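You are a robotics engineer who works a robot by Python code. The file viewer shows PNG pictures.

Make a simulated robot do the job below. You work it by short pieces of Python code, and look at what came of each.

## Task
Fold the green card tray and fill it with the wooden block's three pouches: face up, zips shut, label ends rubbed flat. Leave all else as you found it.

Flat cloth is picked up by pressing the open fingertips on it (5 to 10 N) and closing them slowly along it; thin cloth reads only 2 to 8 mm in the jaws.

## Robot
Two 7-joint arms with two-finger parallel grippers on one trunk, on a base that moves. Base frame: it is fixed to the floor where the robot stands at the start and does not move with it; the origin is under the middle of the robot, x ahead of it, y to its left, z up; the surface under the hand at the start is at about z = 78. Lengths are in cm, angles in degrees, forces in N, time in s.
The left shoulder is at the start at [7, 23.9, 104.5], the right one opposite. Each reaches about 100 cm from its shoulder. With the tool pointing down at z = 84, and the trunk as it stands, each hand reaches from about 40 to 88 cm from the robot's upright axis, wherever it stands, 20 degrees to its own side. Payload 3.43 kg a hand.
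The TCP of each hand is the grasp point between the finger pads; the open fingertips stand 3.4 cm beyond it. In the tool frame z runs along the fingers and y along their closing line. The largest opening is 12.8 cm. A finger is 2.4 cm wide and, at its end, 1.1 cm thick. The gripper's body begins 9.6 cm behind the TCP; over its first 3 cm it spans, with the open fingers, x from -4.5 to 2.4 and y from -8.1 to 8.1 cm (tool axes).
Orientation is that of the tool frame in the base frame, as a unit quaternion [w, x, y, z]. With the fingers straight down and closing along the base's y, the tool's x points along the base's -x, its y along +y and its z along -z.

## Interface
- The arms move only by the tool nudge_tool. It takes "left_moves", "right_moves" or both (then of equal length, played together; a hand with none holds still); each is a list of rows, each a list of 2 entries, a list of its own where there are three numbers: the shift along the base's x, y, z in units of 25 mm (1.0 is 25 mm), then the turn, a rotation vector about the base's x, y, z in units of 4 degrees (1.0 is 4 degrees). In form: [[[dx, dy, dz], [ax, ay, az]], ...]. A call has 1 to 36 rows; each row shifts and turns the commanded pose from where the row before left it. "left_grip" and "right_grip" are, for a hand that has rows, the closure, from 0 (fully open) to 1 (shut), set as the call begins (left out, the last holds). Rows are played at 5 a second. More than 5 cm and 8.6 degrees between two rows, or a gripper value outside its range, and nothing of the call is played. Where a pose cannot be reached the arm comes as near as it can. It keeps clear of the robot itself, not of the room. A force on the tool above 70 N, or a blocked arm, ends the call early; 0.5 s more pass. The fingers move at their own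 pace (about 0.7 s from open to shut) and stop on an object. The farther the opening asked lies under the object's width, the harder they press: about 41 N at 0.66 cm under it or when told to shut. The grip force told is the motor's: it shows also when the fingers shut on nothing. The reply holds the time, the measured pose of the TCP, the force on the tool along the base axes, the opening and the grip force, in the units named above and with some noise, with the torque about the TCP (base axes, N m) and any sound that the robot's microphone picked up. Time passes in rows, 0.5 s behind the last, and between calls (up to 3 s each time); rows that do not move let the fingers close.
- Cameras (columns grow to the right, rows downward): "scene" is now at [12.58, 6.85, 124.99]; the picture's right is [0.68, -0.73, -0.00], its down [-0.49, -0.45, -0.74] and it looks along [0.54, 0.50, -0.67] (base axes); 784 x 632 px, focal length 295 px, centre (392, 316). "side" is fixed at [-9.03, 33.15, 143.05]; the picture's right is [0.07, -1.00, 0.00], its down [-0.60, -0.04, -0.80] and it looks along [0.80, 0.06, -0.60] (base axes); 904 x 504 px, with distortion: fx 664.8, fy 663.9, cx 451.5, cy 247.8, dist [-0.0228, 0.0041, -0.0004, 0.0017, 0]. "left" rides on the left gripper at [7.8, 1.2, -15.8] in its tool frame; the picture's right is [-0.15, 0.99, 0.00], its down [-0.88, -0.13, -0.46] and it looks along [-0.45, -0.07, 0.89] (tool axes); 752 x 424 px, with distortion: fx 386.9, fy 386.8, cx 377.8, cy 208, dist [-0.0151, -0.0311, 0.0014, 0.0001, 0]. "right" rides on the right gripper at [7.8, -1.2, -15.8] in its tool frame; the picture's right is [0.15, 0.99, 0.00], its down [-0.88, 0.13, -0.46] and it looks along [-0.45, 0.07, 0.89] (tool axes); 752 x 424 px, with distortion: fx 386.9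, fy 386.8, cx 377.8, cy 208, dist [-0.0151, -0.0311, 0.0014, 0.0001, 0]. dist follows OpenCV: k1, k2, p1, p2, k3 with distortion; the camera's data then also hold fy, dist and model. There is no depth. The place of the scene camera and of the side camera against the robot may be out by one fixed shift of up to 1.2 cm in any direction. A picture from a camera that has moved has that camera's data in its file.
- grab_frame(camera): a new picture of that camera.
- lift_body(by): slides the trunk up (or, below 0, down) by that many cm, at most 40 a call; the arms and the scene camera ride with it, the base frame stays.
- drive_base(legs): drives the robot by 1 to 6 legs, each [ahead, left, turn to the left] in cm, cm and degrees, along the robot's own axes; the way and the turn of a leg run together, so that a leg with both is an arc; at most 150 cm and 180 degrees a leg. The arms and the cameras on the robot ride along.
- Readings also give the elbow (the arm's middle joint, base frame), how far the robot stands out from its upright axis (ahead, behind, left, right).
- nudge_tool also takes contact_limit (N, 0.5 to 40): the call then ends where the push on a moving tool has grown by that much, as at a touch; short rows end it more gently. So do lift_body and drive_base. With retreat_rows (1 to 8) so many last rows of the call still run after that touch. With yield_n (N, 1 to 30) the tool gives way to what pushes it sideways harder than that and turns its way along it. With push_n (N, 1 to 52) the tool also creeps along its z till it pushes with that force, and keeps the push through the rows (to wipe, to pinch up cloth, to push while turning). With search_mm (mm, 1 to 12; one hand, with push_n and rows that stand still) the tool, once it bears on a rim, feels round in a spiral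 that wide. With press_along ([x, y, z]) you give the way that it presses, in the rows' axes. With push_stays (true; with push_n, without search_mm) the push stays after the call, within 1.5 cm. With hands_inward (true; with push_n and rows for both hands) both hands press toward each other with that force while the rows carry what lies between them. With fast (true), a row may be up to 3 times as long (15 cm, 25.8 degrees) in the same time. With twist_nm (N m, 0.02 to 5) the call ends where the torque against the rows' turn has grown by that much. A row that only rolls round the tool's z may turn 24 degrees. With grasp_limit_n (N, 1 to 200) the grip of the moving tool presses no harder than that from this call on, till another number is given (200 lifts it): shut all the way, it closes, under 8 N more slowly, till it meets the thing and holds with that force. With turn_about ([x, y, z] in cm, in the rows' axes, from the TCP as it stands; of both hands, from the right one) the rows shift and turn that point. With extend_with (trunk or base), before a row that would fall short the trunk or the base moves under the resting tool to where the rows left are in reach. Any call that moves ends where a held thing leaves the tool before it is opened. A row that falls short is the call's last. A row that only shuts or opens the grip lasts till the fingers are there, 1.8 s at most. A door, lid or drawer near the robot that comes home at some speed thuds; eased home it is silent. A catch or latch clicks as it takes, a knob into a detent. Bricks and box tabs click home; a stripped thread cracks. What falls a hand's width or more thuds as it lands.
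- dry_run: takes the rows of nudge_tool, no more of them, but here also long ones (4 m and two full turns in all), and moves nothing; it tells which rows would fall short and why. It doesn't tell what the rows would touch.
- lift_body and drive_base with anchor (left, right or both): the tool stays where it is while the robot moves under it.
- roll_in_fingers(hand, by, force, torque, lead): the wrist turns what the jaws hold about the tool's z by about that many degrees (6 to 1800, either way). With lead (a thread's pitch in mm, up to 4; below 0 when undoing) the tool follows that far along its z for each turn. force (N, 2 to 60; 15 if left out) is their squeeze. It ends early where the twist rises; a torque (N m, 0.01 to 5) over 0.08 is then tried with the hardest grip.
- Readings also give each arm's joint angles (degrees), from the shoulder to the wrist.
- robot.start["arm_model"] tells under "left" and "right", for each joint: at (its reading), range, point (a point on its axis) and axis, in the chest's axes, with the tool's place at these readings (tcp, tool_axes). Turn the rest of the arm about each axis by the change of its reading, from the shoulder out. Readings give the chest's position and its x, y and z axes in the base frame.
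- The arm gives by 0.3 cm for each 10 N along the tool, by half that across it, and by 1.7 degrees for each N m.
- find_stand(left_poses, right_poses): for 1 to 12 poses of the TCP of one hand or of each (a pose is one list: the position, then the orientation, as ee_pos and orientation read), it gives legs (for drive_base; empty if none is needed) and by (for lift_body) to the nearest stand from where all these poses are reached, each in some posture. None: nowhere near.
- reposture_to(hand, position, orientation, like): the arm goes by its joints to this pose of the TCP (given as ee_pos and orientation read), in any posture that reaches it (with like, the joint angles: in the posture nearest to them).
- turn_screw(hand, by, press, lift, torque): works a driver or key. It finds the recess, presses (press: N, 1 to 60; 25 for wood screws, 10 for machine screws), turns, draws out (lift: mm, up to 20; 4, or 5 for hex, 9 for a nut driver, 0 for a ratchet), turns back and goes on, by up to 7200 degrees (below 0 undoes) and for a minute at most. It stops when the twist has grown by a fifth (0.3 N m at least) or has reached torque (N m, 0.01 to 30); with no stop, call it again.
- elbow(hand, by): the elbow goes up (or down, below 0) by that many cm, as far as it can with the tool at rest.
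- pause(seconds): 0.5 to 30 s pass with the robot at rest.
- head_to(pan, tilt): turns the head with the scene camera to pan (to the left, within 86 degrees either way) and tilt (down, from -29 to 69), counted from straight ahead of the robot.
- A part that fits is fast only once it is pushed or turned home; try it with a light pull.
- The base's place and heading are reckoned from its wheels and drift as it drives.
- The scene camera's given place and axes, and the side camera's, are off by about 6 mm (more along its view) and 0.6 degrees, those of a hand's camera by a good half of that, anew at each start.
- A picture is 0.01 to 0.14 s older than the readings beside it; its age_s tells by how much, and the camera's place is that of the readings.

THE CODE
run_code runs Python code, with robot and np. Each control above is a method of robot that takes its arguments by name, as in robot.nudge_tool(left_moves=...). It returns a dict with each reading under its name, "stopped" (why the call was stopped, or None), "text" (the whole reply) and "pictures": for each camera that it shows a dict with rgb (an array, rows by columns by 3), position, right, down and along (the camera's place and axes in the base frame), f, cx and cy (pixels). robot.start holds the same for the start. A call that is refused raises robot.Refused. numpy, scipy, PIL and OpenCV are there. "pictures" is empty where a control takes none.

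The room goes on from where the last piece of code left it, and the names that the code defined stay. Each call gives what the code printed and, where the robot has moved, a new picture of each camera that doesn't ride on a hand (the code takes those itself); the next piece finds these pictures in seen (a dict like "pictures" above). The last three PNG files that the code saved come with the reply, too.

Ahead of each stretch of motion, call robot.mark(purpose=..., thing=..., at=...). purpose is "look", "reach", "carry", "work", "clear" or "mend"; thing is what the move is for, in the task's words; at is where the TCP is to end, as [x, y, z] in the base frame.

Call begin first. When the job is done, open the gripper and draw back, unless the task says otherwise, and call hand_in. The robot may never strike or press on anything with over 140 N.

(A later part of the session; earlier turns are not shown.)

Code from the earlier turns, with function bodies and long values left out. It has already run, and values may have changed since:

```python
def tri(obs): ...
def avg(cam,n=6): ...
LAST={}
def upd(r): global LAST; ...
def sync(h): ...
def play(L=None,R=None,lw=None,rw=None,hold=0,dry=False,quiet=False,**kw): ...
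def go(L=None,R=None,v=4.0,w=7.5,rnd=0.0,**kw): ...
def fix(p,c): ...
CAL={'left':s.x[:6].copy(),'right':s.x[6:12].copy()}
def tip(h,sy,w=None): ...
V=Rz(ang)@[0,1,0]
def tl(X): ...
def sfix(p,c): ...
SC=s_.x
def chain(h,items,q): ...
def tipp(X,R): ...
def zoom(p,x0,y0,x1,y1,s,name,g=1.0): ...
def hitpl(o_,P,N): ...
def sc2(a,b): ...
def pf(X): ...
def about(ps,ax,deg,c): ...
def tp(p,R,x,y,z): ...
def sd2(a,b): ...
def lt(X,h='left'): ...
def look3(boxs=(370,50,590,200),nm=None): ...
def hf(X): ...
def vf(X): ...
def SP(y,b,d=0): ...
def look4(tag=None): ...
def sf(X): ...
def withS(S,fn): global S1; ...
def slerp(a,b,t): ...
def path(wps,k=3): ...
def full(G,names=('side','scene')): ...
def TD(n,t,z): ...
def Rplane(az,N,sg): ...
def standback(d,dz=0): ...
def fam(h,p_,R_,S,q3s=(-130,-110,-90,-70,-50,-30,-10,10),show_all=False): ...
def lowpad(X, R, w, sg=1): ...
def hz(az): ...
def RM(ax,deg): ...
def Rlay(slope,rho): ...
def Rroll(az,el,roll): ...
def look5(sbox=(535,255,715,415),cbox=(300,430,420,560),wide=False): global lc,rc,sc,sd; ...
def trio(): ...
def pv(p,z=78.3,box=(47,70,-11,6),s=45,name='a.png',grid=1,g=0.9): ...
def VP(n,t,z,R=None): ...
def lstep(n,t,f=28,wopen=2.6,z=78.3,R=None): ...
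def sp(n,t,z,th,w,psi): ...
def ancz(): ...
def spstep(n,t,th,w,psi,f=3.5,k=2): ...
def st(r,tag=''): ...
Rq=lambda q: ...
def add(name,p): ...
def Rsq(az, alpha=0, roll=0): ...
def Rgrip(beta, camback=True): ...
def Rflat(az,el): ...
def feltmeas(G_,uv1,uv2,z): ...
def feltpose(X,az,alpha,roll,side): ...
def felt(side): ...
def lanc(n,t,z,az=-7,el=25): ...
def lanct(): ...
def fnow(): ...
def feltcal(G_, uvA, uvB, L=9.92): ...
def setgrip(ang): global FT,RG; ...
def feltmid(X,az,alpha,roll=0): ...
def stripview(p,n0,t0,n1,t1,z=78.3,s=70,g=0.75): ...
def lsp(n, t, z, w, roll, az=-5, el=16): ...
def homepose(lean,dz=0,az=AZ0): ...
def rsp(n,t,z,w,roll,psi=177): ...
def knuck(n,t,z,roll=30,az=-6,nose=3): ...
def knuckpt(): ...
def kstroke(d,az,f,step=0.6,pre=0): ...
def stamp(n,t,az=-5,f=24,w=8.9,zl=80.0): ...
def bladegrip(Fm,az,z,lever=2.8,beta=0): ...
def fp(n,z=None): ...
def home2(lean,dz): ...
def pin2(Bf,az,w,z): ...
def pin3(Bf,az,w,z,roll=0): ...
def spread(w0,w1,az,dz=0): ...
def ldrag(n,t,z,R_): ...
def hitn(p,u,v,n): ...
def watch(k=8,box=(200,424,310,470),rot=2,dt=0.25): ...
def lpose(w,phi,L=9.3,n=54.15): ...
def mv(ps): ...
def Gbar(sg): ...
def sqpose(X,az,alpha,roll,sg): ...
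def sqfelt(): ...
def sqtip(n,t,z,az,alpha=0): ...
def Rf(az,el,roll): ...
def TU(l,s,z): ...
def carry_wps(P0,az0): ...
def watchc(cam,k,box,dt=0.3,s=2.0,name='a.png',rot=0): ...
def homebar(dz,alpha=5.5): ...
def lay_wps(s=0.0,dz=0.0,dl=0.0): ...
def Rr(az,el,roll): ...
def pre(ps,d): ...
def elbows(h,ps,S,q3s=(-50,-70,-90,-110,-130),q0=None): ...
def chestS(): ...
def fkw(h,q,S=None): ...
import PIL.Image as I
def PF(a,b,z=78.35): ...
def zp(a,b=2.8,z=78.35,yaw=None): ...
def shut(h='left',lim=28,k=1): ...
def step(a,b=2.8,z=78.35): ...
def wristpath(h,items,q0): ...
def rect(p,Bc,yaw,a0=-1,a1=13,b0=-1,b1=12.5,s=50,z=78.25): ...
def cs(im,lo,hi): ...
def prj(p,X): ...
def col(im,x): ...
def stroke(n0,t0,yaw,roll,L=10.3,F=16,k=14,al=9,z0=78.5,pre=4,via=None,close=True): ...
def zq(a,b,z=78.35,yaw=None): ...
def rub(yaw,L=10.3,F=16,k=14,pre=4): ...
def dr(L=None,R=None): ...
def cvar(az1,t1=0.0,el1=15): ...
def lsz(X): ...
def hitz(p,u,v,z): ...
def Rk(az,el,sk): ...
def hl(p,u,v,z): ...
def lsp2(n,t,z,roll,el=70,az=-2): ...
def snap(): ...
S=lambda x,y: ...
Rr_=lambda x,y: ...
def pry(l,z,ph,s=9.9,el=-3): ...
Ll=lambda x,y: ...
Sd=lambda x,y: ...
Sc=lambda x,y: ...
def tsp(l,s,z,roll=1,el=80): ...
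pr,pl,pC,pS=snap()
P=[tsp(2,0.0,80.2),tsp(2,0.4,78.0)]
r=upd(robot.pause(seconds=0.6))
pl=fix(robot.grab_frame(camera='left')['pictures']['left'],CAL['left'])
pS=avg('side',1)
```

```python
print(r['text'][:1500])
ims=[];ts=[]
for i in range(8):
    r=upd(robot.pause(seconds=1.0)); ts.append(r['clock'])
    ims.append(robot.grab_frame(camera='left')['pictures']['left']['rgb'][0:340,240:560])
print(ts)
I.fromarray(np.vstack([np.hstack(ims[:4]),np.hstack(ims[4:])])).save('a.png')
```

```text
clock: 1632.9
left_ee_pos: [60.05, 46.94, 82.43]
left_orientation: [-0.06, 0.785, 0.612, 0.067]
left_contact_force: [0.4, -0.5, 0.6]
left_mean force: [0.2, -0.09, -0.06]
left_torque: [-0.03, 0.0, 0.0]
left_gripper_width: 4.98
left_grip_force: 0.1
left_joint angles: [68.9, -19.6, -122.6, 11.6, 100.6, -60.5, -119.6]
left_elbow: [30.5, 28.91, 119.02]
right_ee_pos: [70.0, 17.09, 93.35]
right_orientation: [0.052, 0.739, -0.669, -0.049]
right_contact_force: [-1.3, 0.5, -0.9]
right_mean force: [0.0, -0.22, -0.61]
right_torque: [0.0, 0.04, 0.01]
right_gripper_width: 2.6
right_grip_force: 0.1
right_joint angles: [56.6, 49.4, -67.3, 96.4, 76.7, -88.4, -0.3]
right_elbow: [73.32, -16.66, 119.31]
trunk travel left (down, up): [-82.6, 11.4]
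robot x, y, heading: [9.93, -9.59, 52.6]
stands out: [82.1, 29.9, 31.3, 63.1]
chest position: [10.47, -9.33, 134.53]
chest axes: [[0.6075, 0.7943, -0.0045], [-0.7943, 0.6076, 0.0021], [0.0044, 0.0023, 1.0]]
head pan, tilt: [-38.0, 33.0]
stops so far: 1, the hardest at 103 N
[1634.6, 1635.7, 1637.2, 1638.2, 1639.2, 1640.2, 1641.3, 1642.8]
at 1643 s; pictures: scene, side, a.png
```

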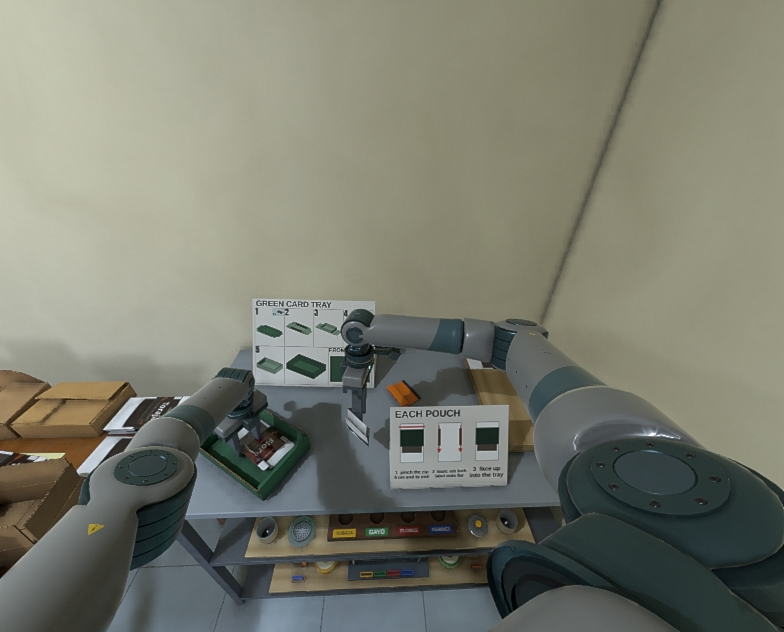

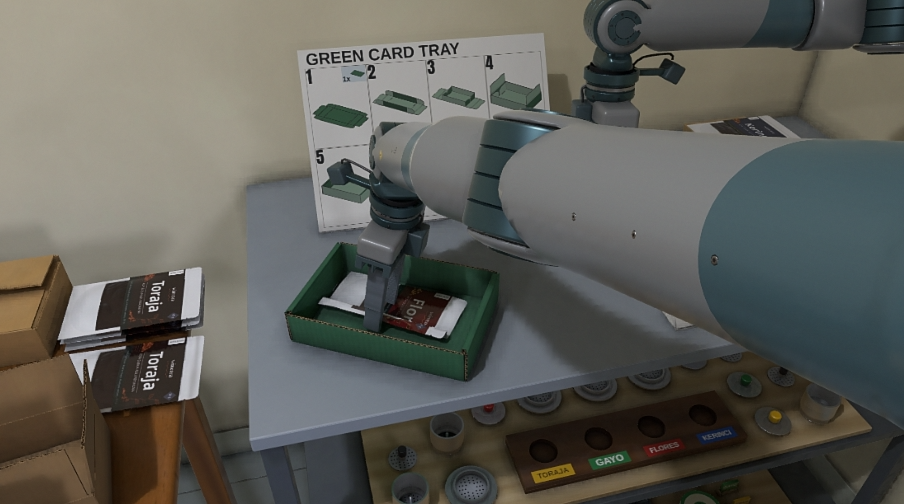

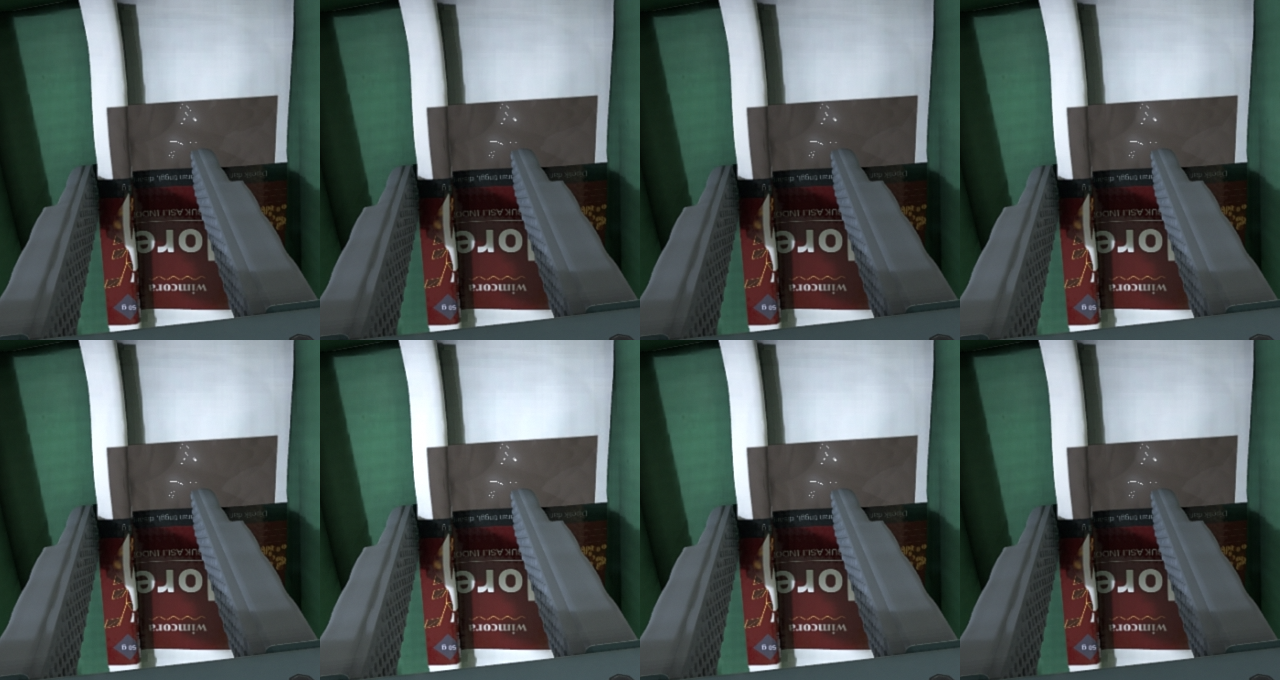

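```python
sync('left')
for el in (72,66): print(el,dr(L=[tsp(2.1,1.2,79.3,1,el),tsp(2.1,1.2,78.3,1,el)]))
def q_of(P,h='left'):
    q=np.array(LAST[h+'_joint angles'],float)
    return chain(h,[('p%d'%i,p,R) for i,(p,R) in enumerate(P)],q)
q_of([tsp(2.1,1.2,79.3,1,72),tsp(2.1,1.2,78.3,1,66)])
```

```text
72 every row is in reach
66 every row is in reach
p0       [  69.   -9. -103.   37.   65.  -64.  -99.] e 0.01 mg 13 elbow [ 36.  25. 118.] wrist [ 67.  20. 105.]
p1       [ 64.  -8. -96.  41.  49. -67. -94.] e 0.01 mg 14 elbow [ 35.  25. 115.] wrist [ 65.  18. 103.]
at 1646 s; pictures: scene, side
```

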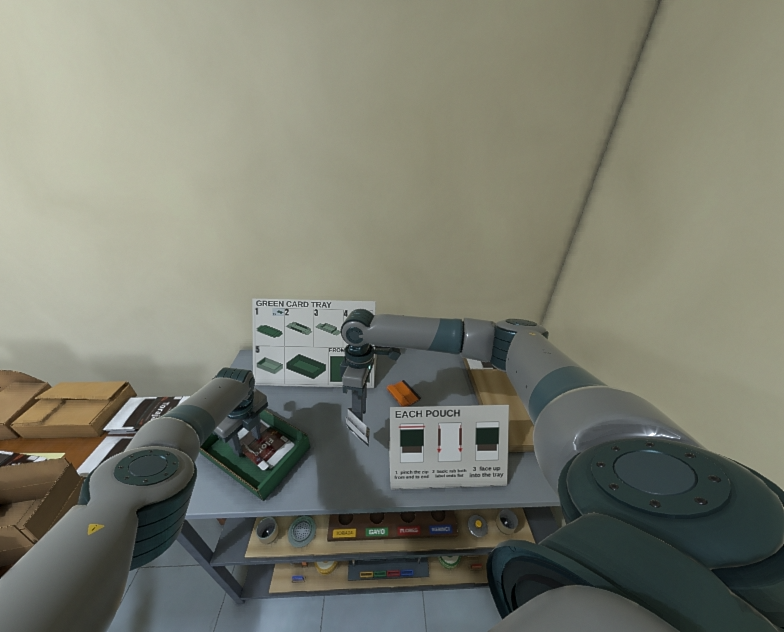

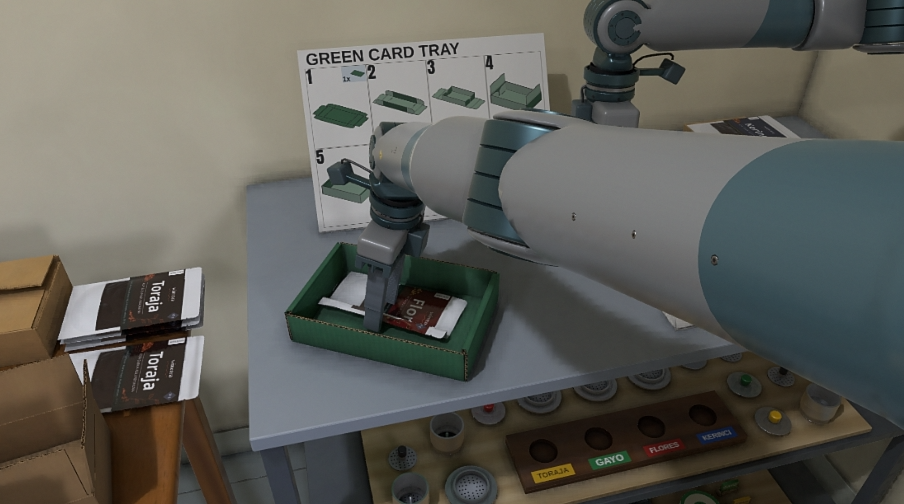

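```python
P=[tsp(2.1,2.0,79.4,1,70)]
robot.mark(purpose='mend',thing='Flores pouch',at=list(P[-1][0]))
r=go(L=P,v=0.5,w=2.5,quiet=True,contact_limit=4.0); st(r)
print(np.round(lsz(tip('left',1)),2),np.round(lsz(tip('left',-1)),2),r['left_joint angles'])
r=upd(robot.pause(seconds=1.0))
pl=fix(robot.grab_frame(camera='left')['pictures']['left'],CAL['left'])
I.fromarray(pl['rgb']).save('a.png')
pS=avg('side',1); zoom(pS,290,255,490,365,5.5,'b.png',0.7)
```

```text
1647.5 L w 4.98 g 0.1 F [-0.29  0.09 -0.3 ] | R F [-0.03  0.22 -0.3 ] T [ 0.01 -0.   -0.01] [72.63 -5.29 89.82] [70.11 -4.75 90.19] None
[ 1.75 -0.19 79.45] [ 1.74  4.79 79.53] [75.4, -8.2, -122.4, 46.8, 76.7, -57.6, -87.6]
at 1650 s; pictures: scene, side, a.png, b.png
```

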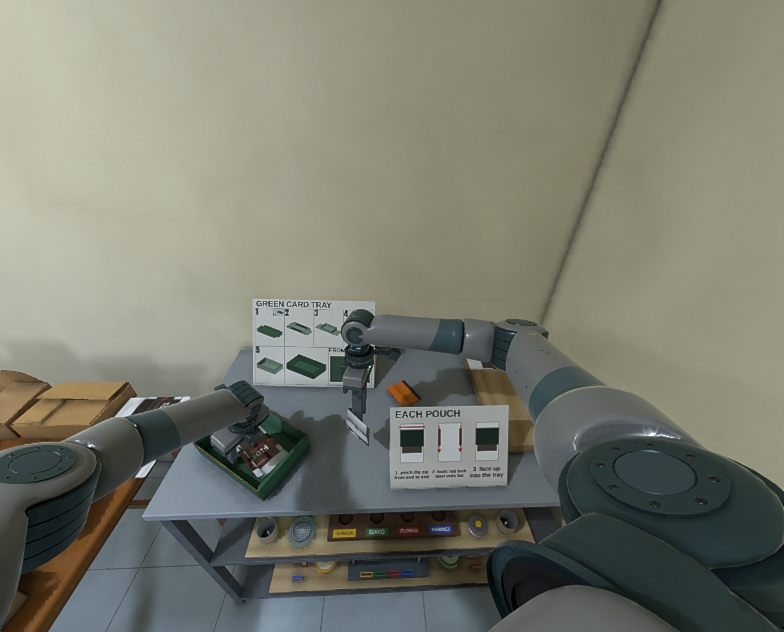

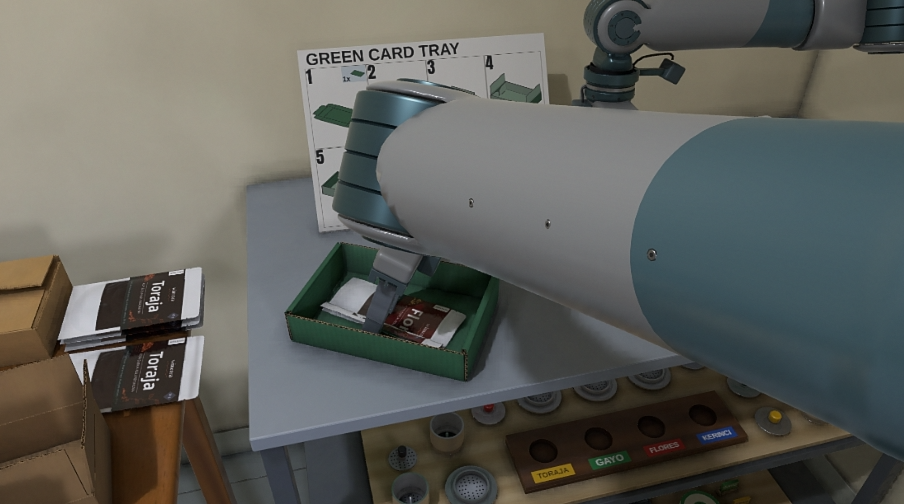

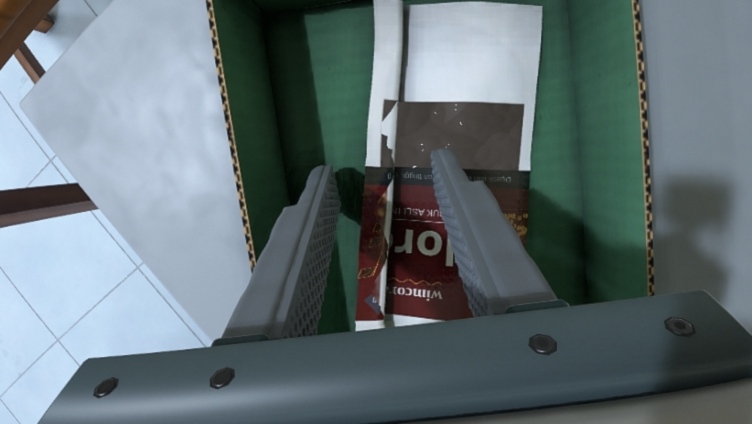

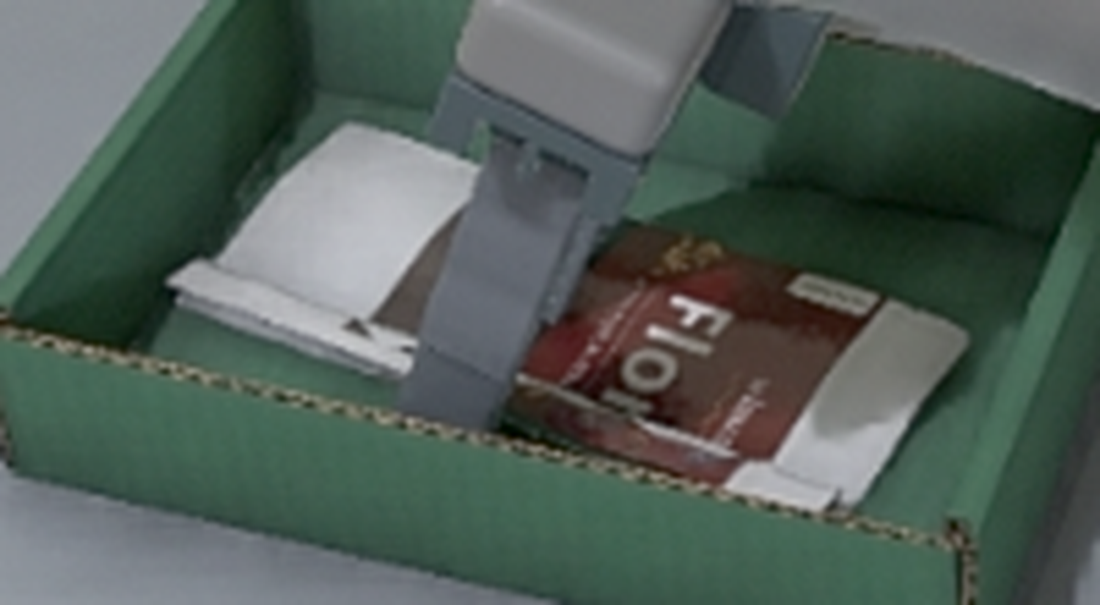

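```python
print(np.round(hl(pl,366,160,79.2),1),np.round(hl(pl,392,160,79.4),1),np.round(hl(pl,531,160,78.4),1))
P=[tsp(2.1,2.0,81.4,2,70),tsp(2.1,-0.3,81.6,3,70)]
r=go(L=P,v=0.8,w=2.5,rnd=0.5,quiet=True); st(r)
print(np.round(lsz(tip('left',1)),2),np.round(lsz(tip('left',-1)),2),r['left_joint angles'])
r=upd(robot.pause(seconds=1.0))
pl=fix(robot.grab_frame(camera='left')['pictures']['left'],CAL['left'])
I.fromarray(pl['rgb']).save('a.png')
pS=avg('side',1); zoom(pS,290,255,490,365,5.5,'b.png',0.7)
```

```text
[ 2.9  3.3 79.2] [ 2.7  2.  79.4] [ 1.7 -5.3 78.4]
 1654.8 L w 4.98 g 0.0 F [-0.38  0.44 -0.4 ] | R F [-0.19 -0.26  0.6 ] T [-0.03 -0.01 -0.01] [72.65 -5.29 89.8 ] [70.13 -4.75 90.17] None
[ 1.86 -2.43 81.36] [ 1.85  2.54 81.61] [75.2, -12.4, -120.3, 39.2, 79.0, -61.5, -93.3]
at 1657 s; pictures: scene, side, a.png, b.png
```

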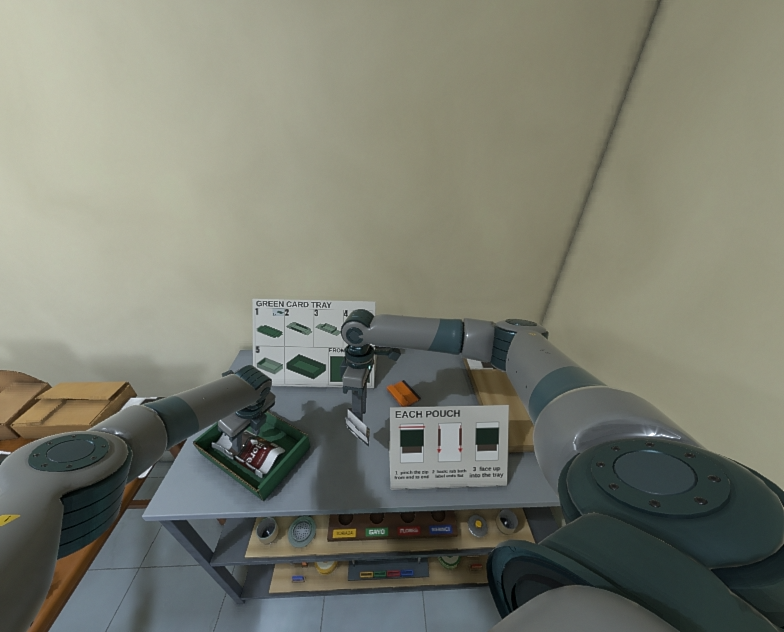

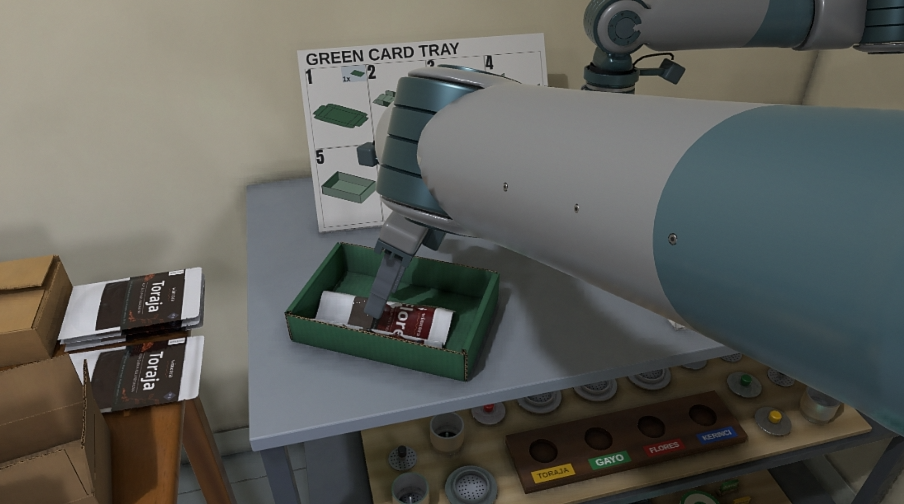

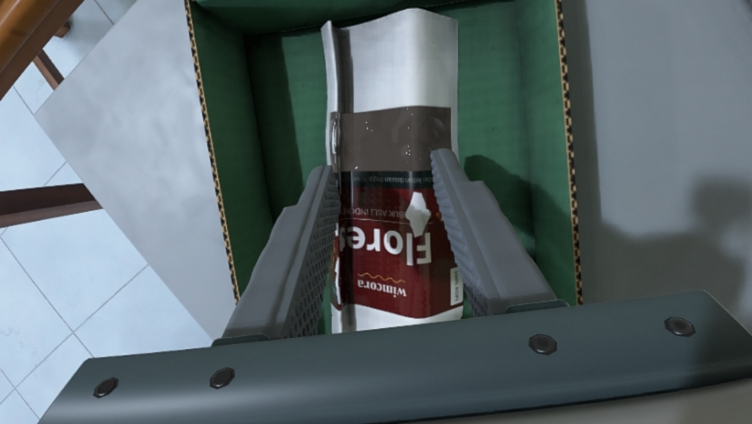

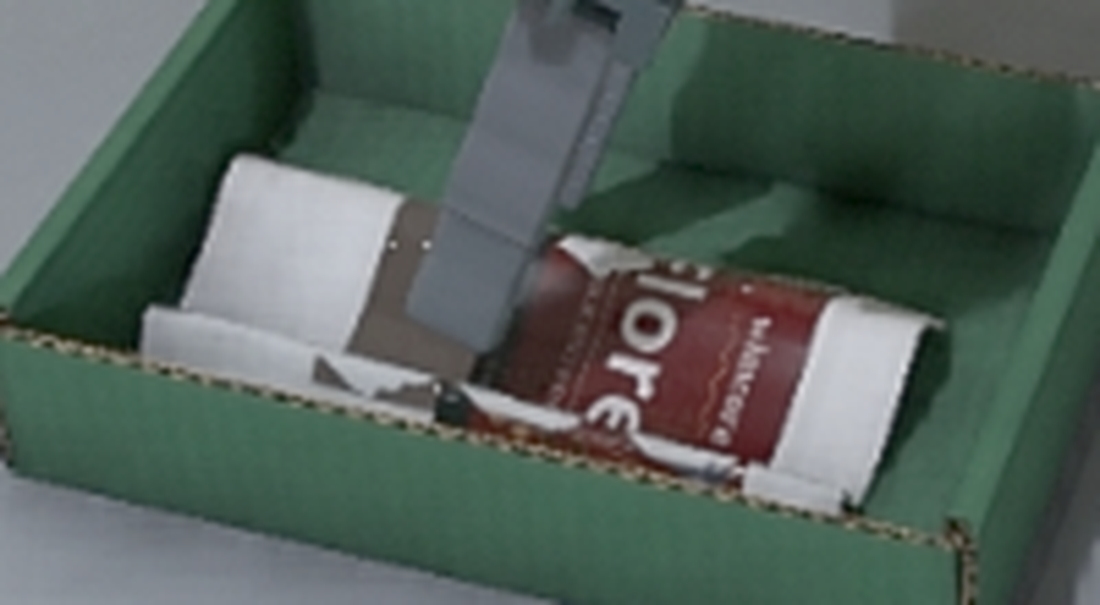

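```python
ims=[];ts=[]
for i in range(8):
    r=upd(robot.pause(seconds=1.5)); ts.append(r['clock'])
    ims.append(robot.grab_frame(camera='left')['pictures']['left']['rgb'][0:340,240:560])
print(ts)
I.fromarray(np.vstack([np.hstack(ims[:4]),np.hstack(ims[4:])])).save('a.png')
```

```text
[1658.7, 1660.2, 1661.7, 1663.2, 1664.7, 1666.2, 1667.7, 1669.2]
at 1669 s; pictures: scene, side, a.png
```

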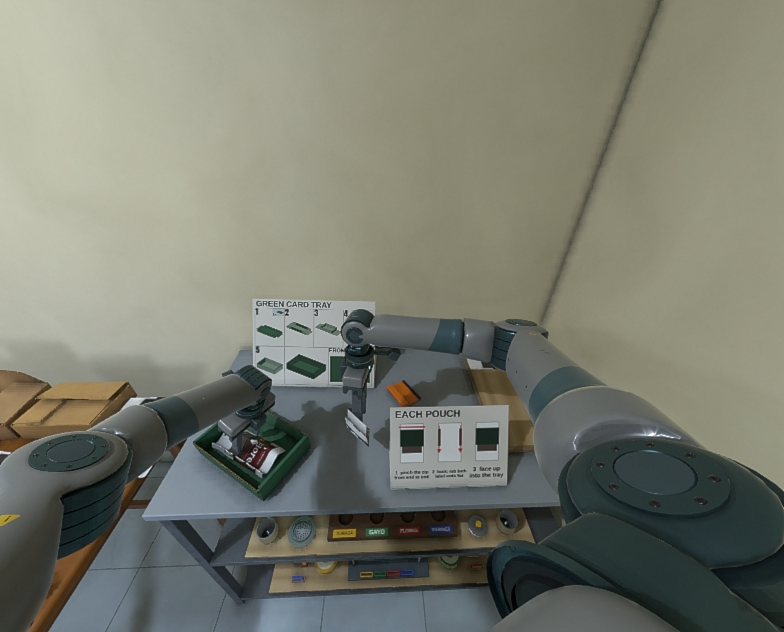

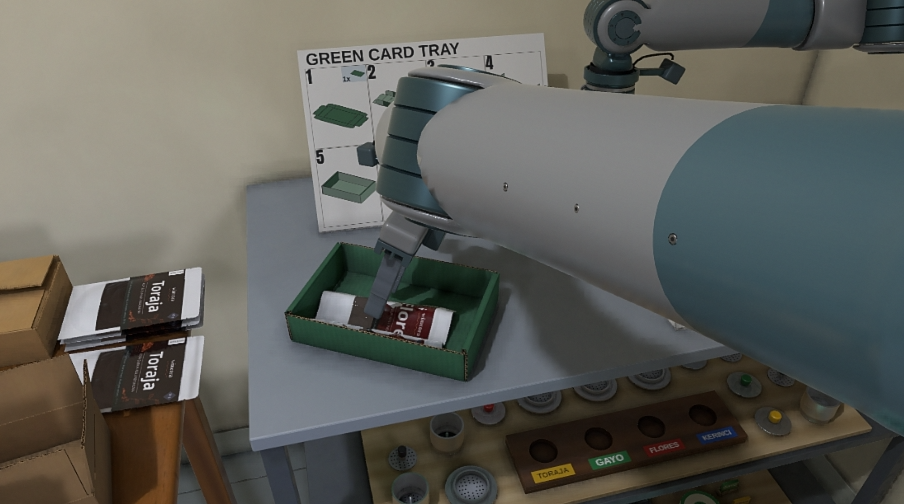

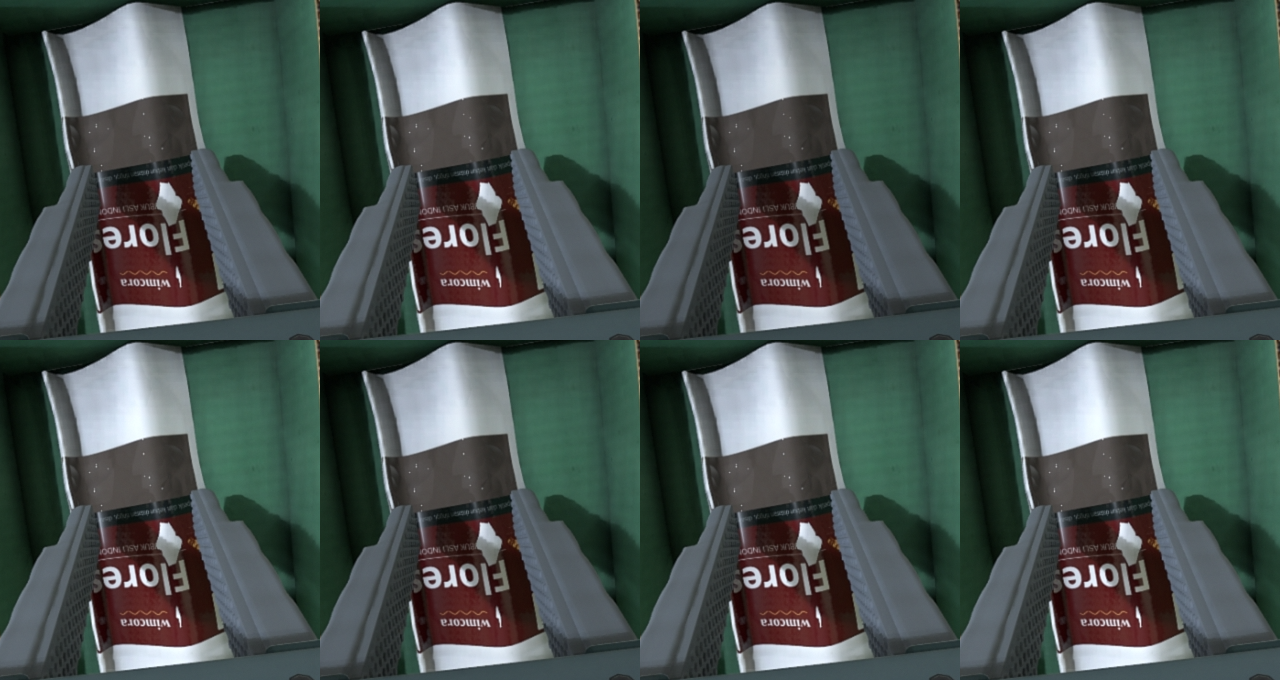

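```python
pl=fix(avg('left',3),CAL['left']); pS=avg('side',4); pC=sfix(avg('scene',6),SC)
zoom(pl,260,0,500,340,3,'a.png',0.7)
zoom(pS,300,270,480,360,6,'b.png',0.7)
zoom(pC,200,415,300,490,10,'c.png',0.7)
```

```text
at 1669 s; pictures: a.png, b.png, c.png
```

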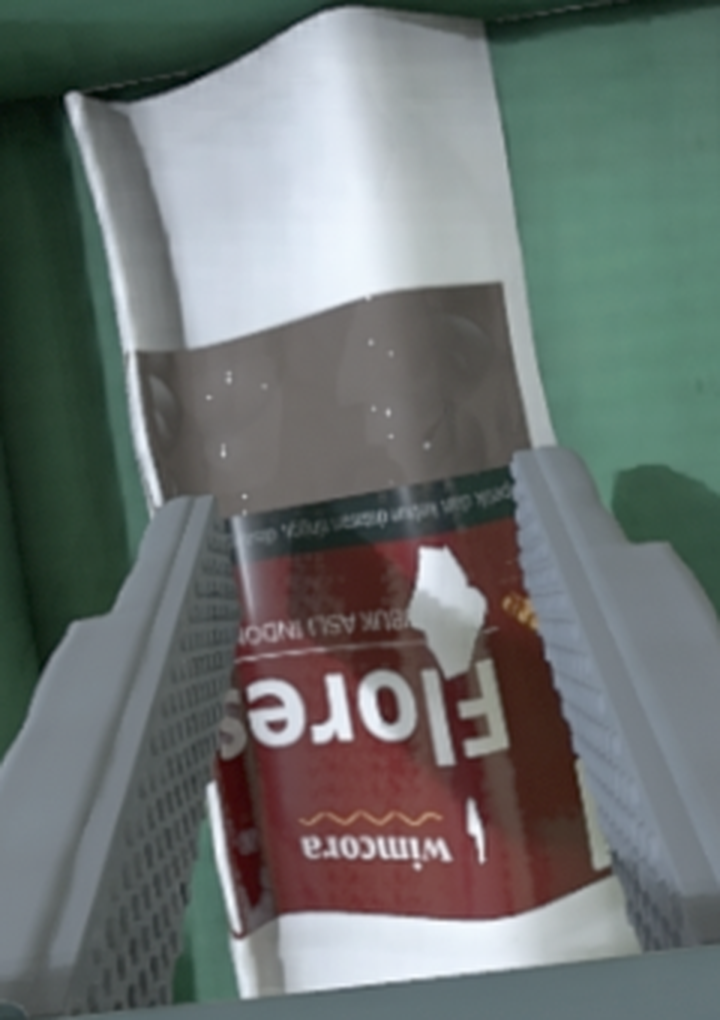

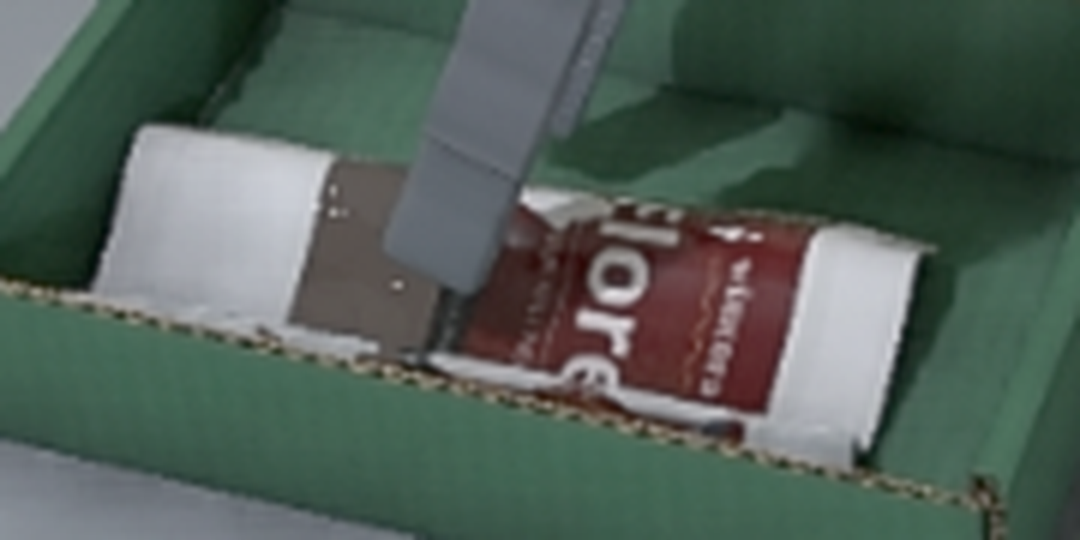

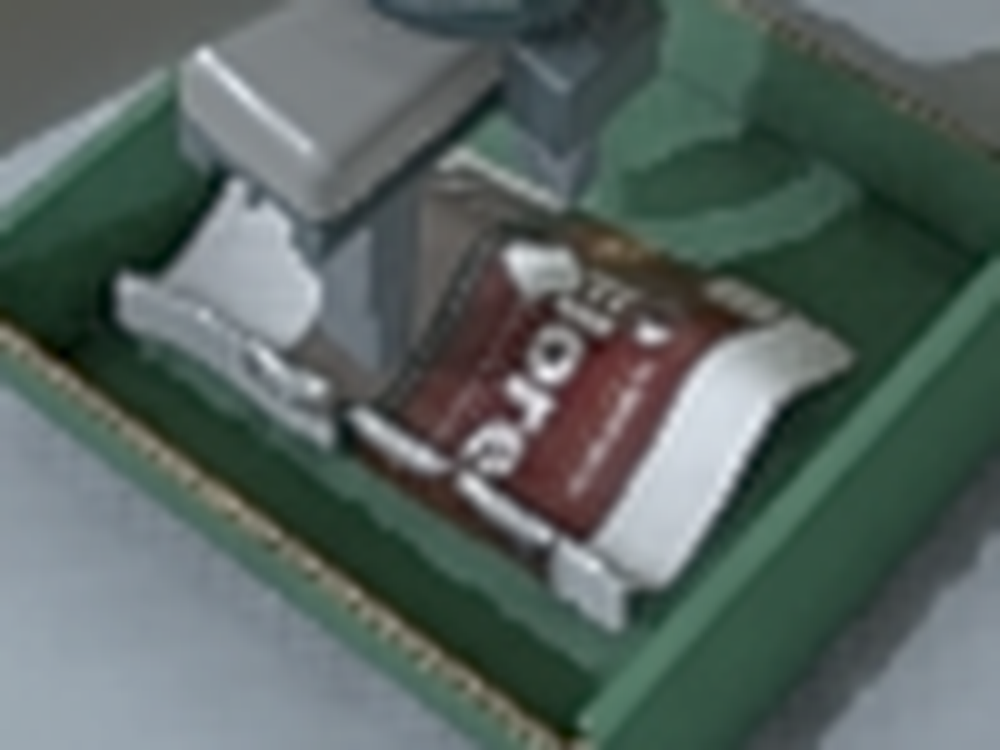

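```python
Ll=lambda x,y:(260+x/3,y/3); Sd=lambda x,y:(300+x/6,270+y/6); Sc=lambda x,y:(200+x/10,415+y/10)
for nm,px,z in [('foot ridge',(72,93),79.9),('foot valley',(130,103),78.4),('foot arch',(350,6),80.6),('foot right edge',(485,20),78.4),('mid ridge',(155,500),79.9),('mid valley',(238,520),78.4),('mid arch',(410,485),80.6),('mid right',(553,445),78.4),('near ridge',(238,935),79.9),('near valley',(282,915),78.4)]:
    print(nm,np.round(hl(pl,*Ll(*px),z),1))
for nm,o in [('foot ridge',[(pl,*Ll(72,93)),(pC,*Sc(122,272))]),('foot arch',[(pl,*Ll(350,6)),(pS,*Sd(145,128))])]:
    X,e=tri(o); print(nm,np.round(lsz(X),1),e)
print('left edge (scene)',np.round(hl(pC,*Sc(120,318),78.4),1),np.round(hl(pC,*Sc(335,445),78.4),1),np.round(hl(pC,*Sc(618,630),78.4),1),'right zip',np.round(hl(pC,*Sc(852,352),78.4),1))
```

```text
foot ridge [10.8  4.9 79.9]
foot valley [11.   4.2 78.4]
foot arch [11.2 -0.5 80.6]
foot right edge [11.3 -2.9 78.4]
mid ridge [ 3.2  4.5 79.9]
mid valley [ 2.5  3.2 78.4]
mid arch [ 2.8 -0.4 80.6]
mid right [ 3.2 -3.2 78.4]
near ridge [-5.6  4.2 79.9]
near valley [-5.9  3.6 78.4]
foot ridge [11.   5.  80.2] [0.28, 0.28]
foot arch [11.7 -0.4 79.5] [0.08, 0.08]
left edge (scene) [11.6  5.6 78.4] [ 2.8  5.2 78.4] [-8.1  4.9 78.4] right zip [-7.6 -3.8 78.4]
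at 1669 s; pictures: none, as the robot has not moved
```

```python
robot.mark(purpose='mend',thing='Flores pouch',at=list(tsp(2.1,0.45,79,1,70)[0]))
def tips_l(): print('  tips R,L',np.round(lsz(tip('left',1)),2),np.round(lsz(tip('left',-1)),2),'F',lsz(np.array(LAST['left_contact_force'])+TU(0,0,0)).round(1),'Tl',np.dot(LAST['left_torque'],V).round(2),LAST['stopped'])
r=go(L=[tsp(2.1,1.85,81.6,-3,70),tsp(2.1,1.85,80.55,-3,70)],v=0.6,w=2.5,rnd=0.3,lw=4.0,quiet=True); tips_l()
ims=[robot.grab_frame(camera='left')['pictures']['left']['rgb'][0:340,220:560]]
r=play(L=[tsp(2.1,1.45,80.3,-2.5,70),tsp(2.1,1.3,80.05,-2,70)],lw=4.9,quiet=True); tips_l()
ims.append(robot.grab_frame(camera='left')['pictures']['left']['rgb'][0:340,220:560])
I.fromarray(np.hstack(ims)).resize((1360,680),I.LANCZOS).save('a.png')
pC=sfix(avg('scene',2),SC); zoom(pC,200,415,300,490,10,'c.png',0.7)
```

```text
tips R,L [ 1.82  0.16 80.47] [ 1.81  4.15 80.25] F [ 0.  -0.2 -0.4] Tl -0.01 None
  tips R,L [ 1.87 -0.84 79.97] [ 1.86  4.05 79.78] F [ 0.1  0.4 -0.6] Tl -0.0 None
at 1674 s; pictures: scene, side, a.png, c.png
```

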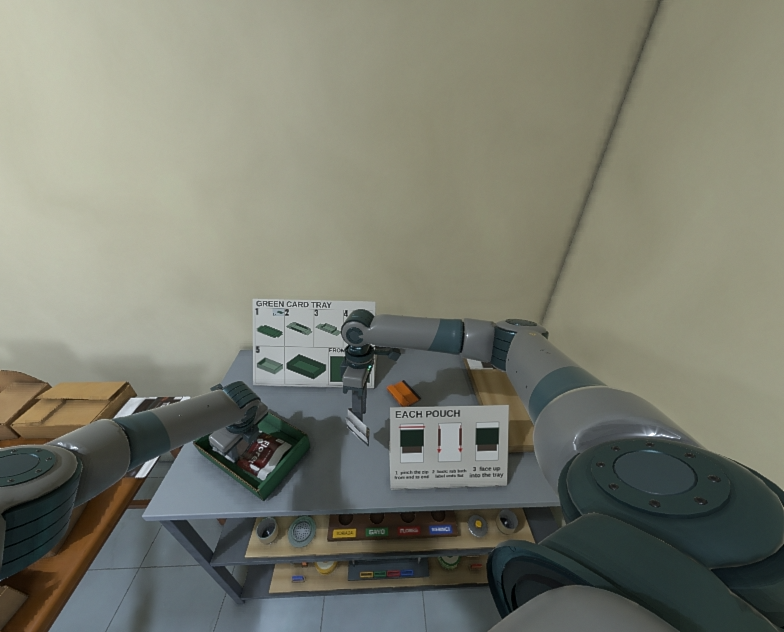

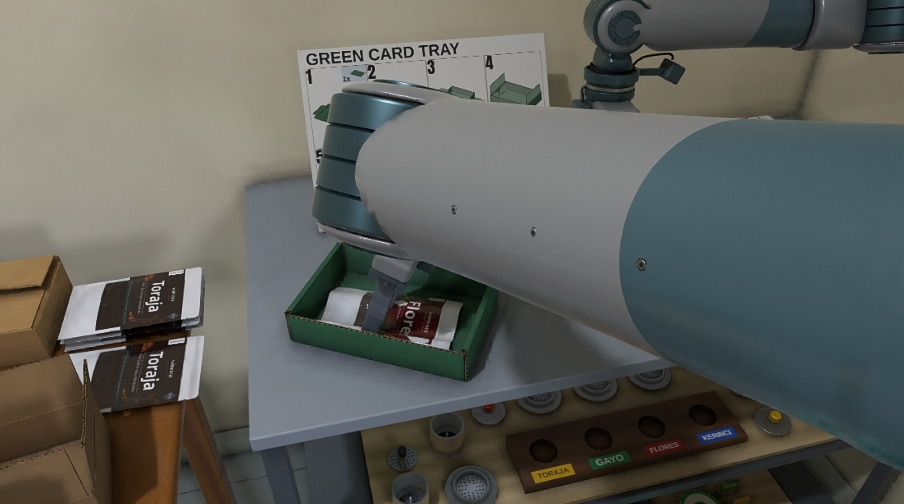

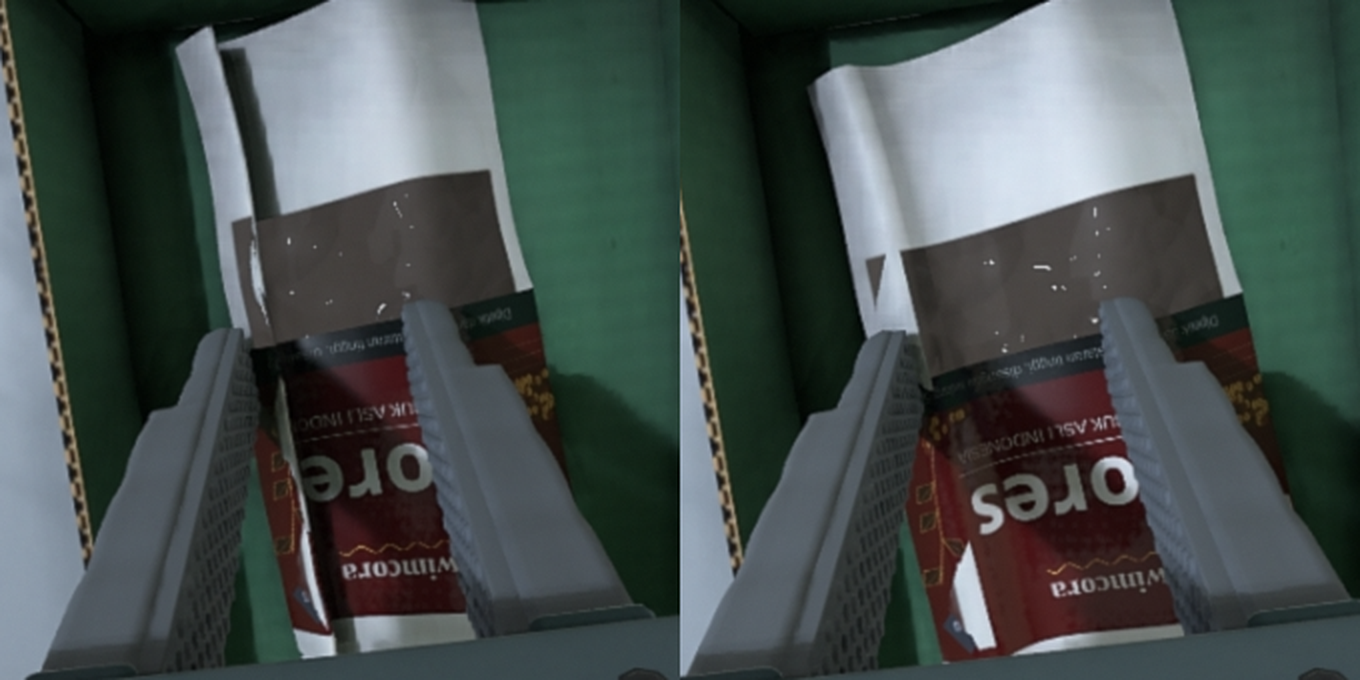

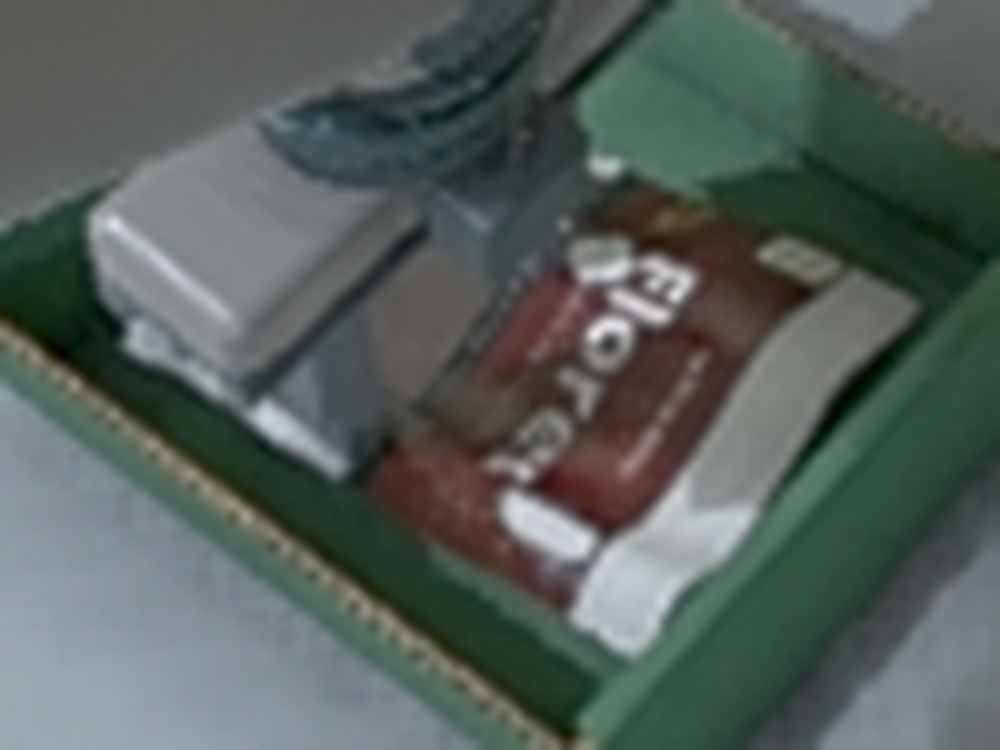

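```python
r=play(L=[tsp(2.3,1.15,79.8,-1.5,70),tsp(2.4,1.0,79.55,-1,70)],lw=5.5,quiet=True); tips_l()
ims=[robot.grab_frame(camera='left')['pictures']['left']['rgb'][0:340,220:560]]
r=go(L=[tsp(2.5,0.85,78.6,0,70)],v=0.2,lw=5.9,quiet=True,contact_limit=4); tips_l()
r=upd(robot.pause(seconds=0.6)); tips_l()
ims.append(robot.grab_frame(camera='left')['pictures']['left']['rgb'][0:340,220:560])
I.fromarray(np.hstack(ims)).resize((1360,680),I.LANCZOS).save('a.png')
pC=sfix(avg('scene',2),SC); zoom(pC,200,415,300,490,10,'c.png',0.7)
```

```text
tips R,L [ 2.1  -1.46 79.47] [ 2.08  4.05 79.34] F [-0.3 -0.5 -0.9] Tl 0.03 None
  tips R,L [ 2.24 -1.84 78.78] [ 2.23  4.07 78.74] F [0.8 0.7 1.7] Tl -0.07 stopped in row 6 (left hand): the force on the tool changed by as much as was asked; the commanded pose now lies on the row's line, as far along as the tool got
  tips R,L [ 2.23 -1.85 78.78] [ 2.22  4.06 78.74] F [0.7 0.3 3.2] Tl -0.04 None
at 1682 s; pictures: scene, side, a.png, c.png
```

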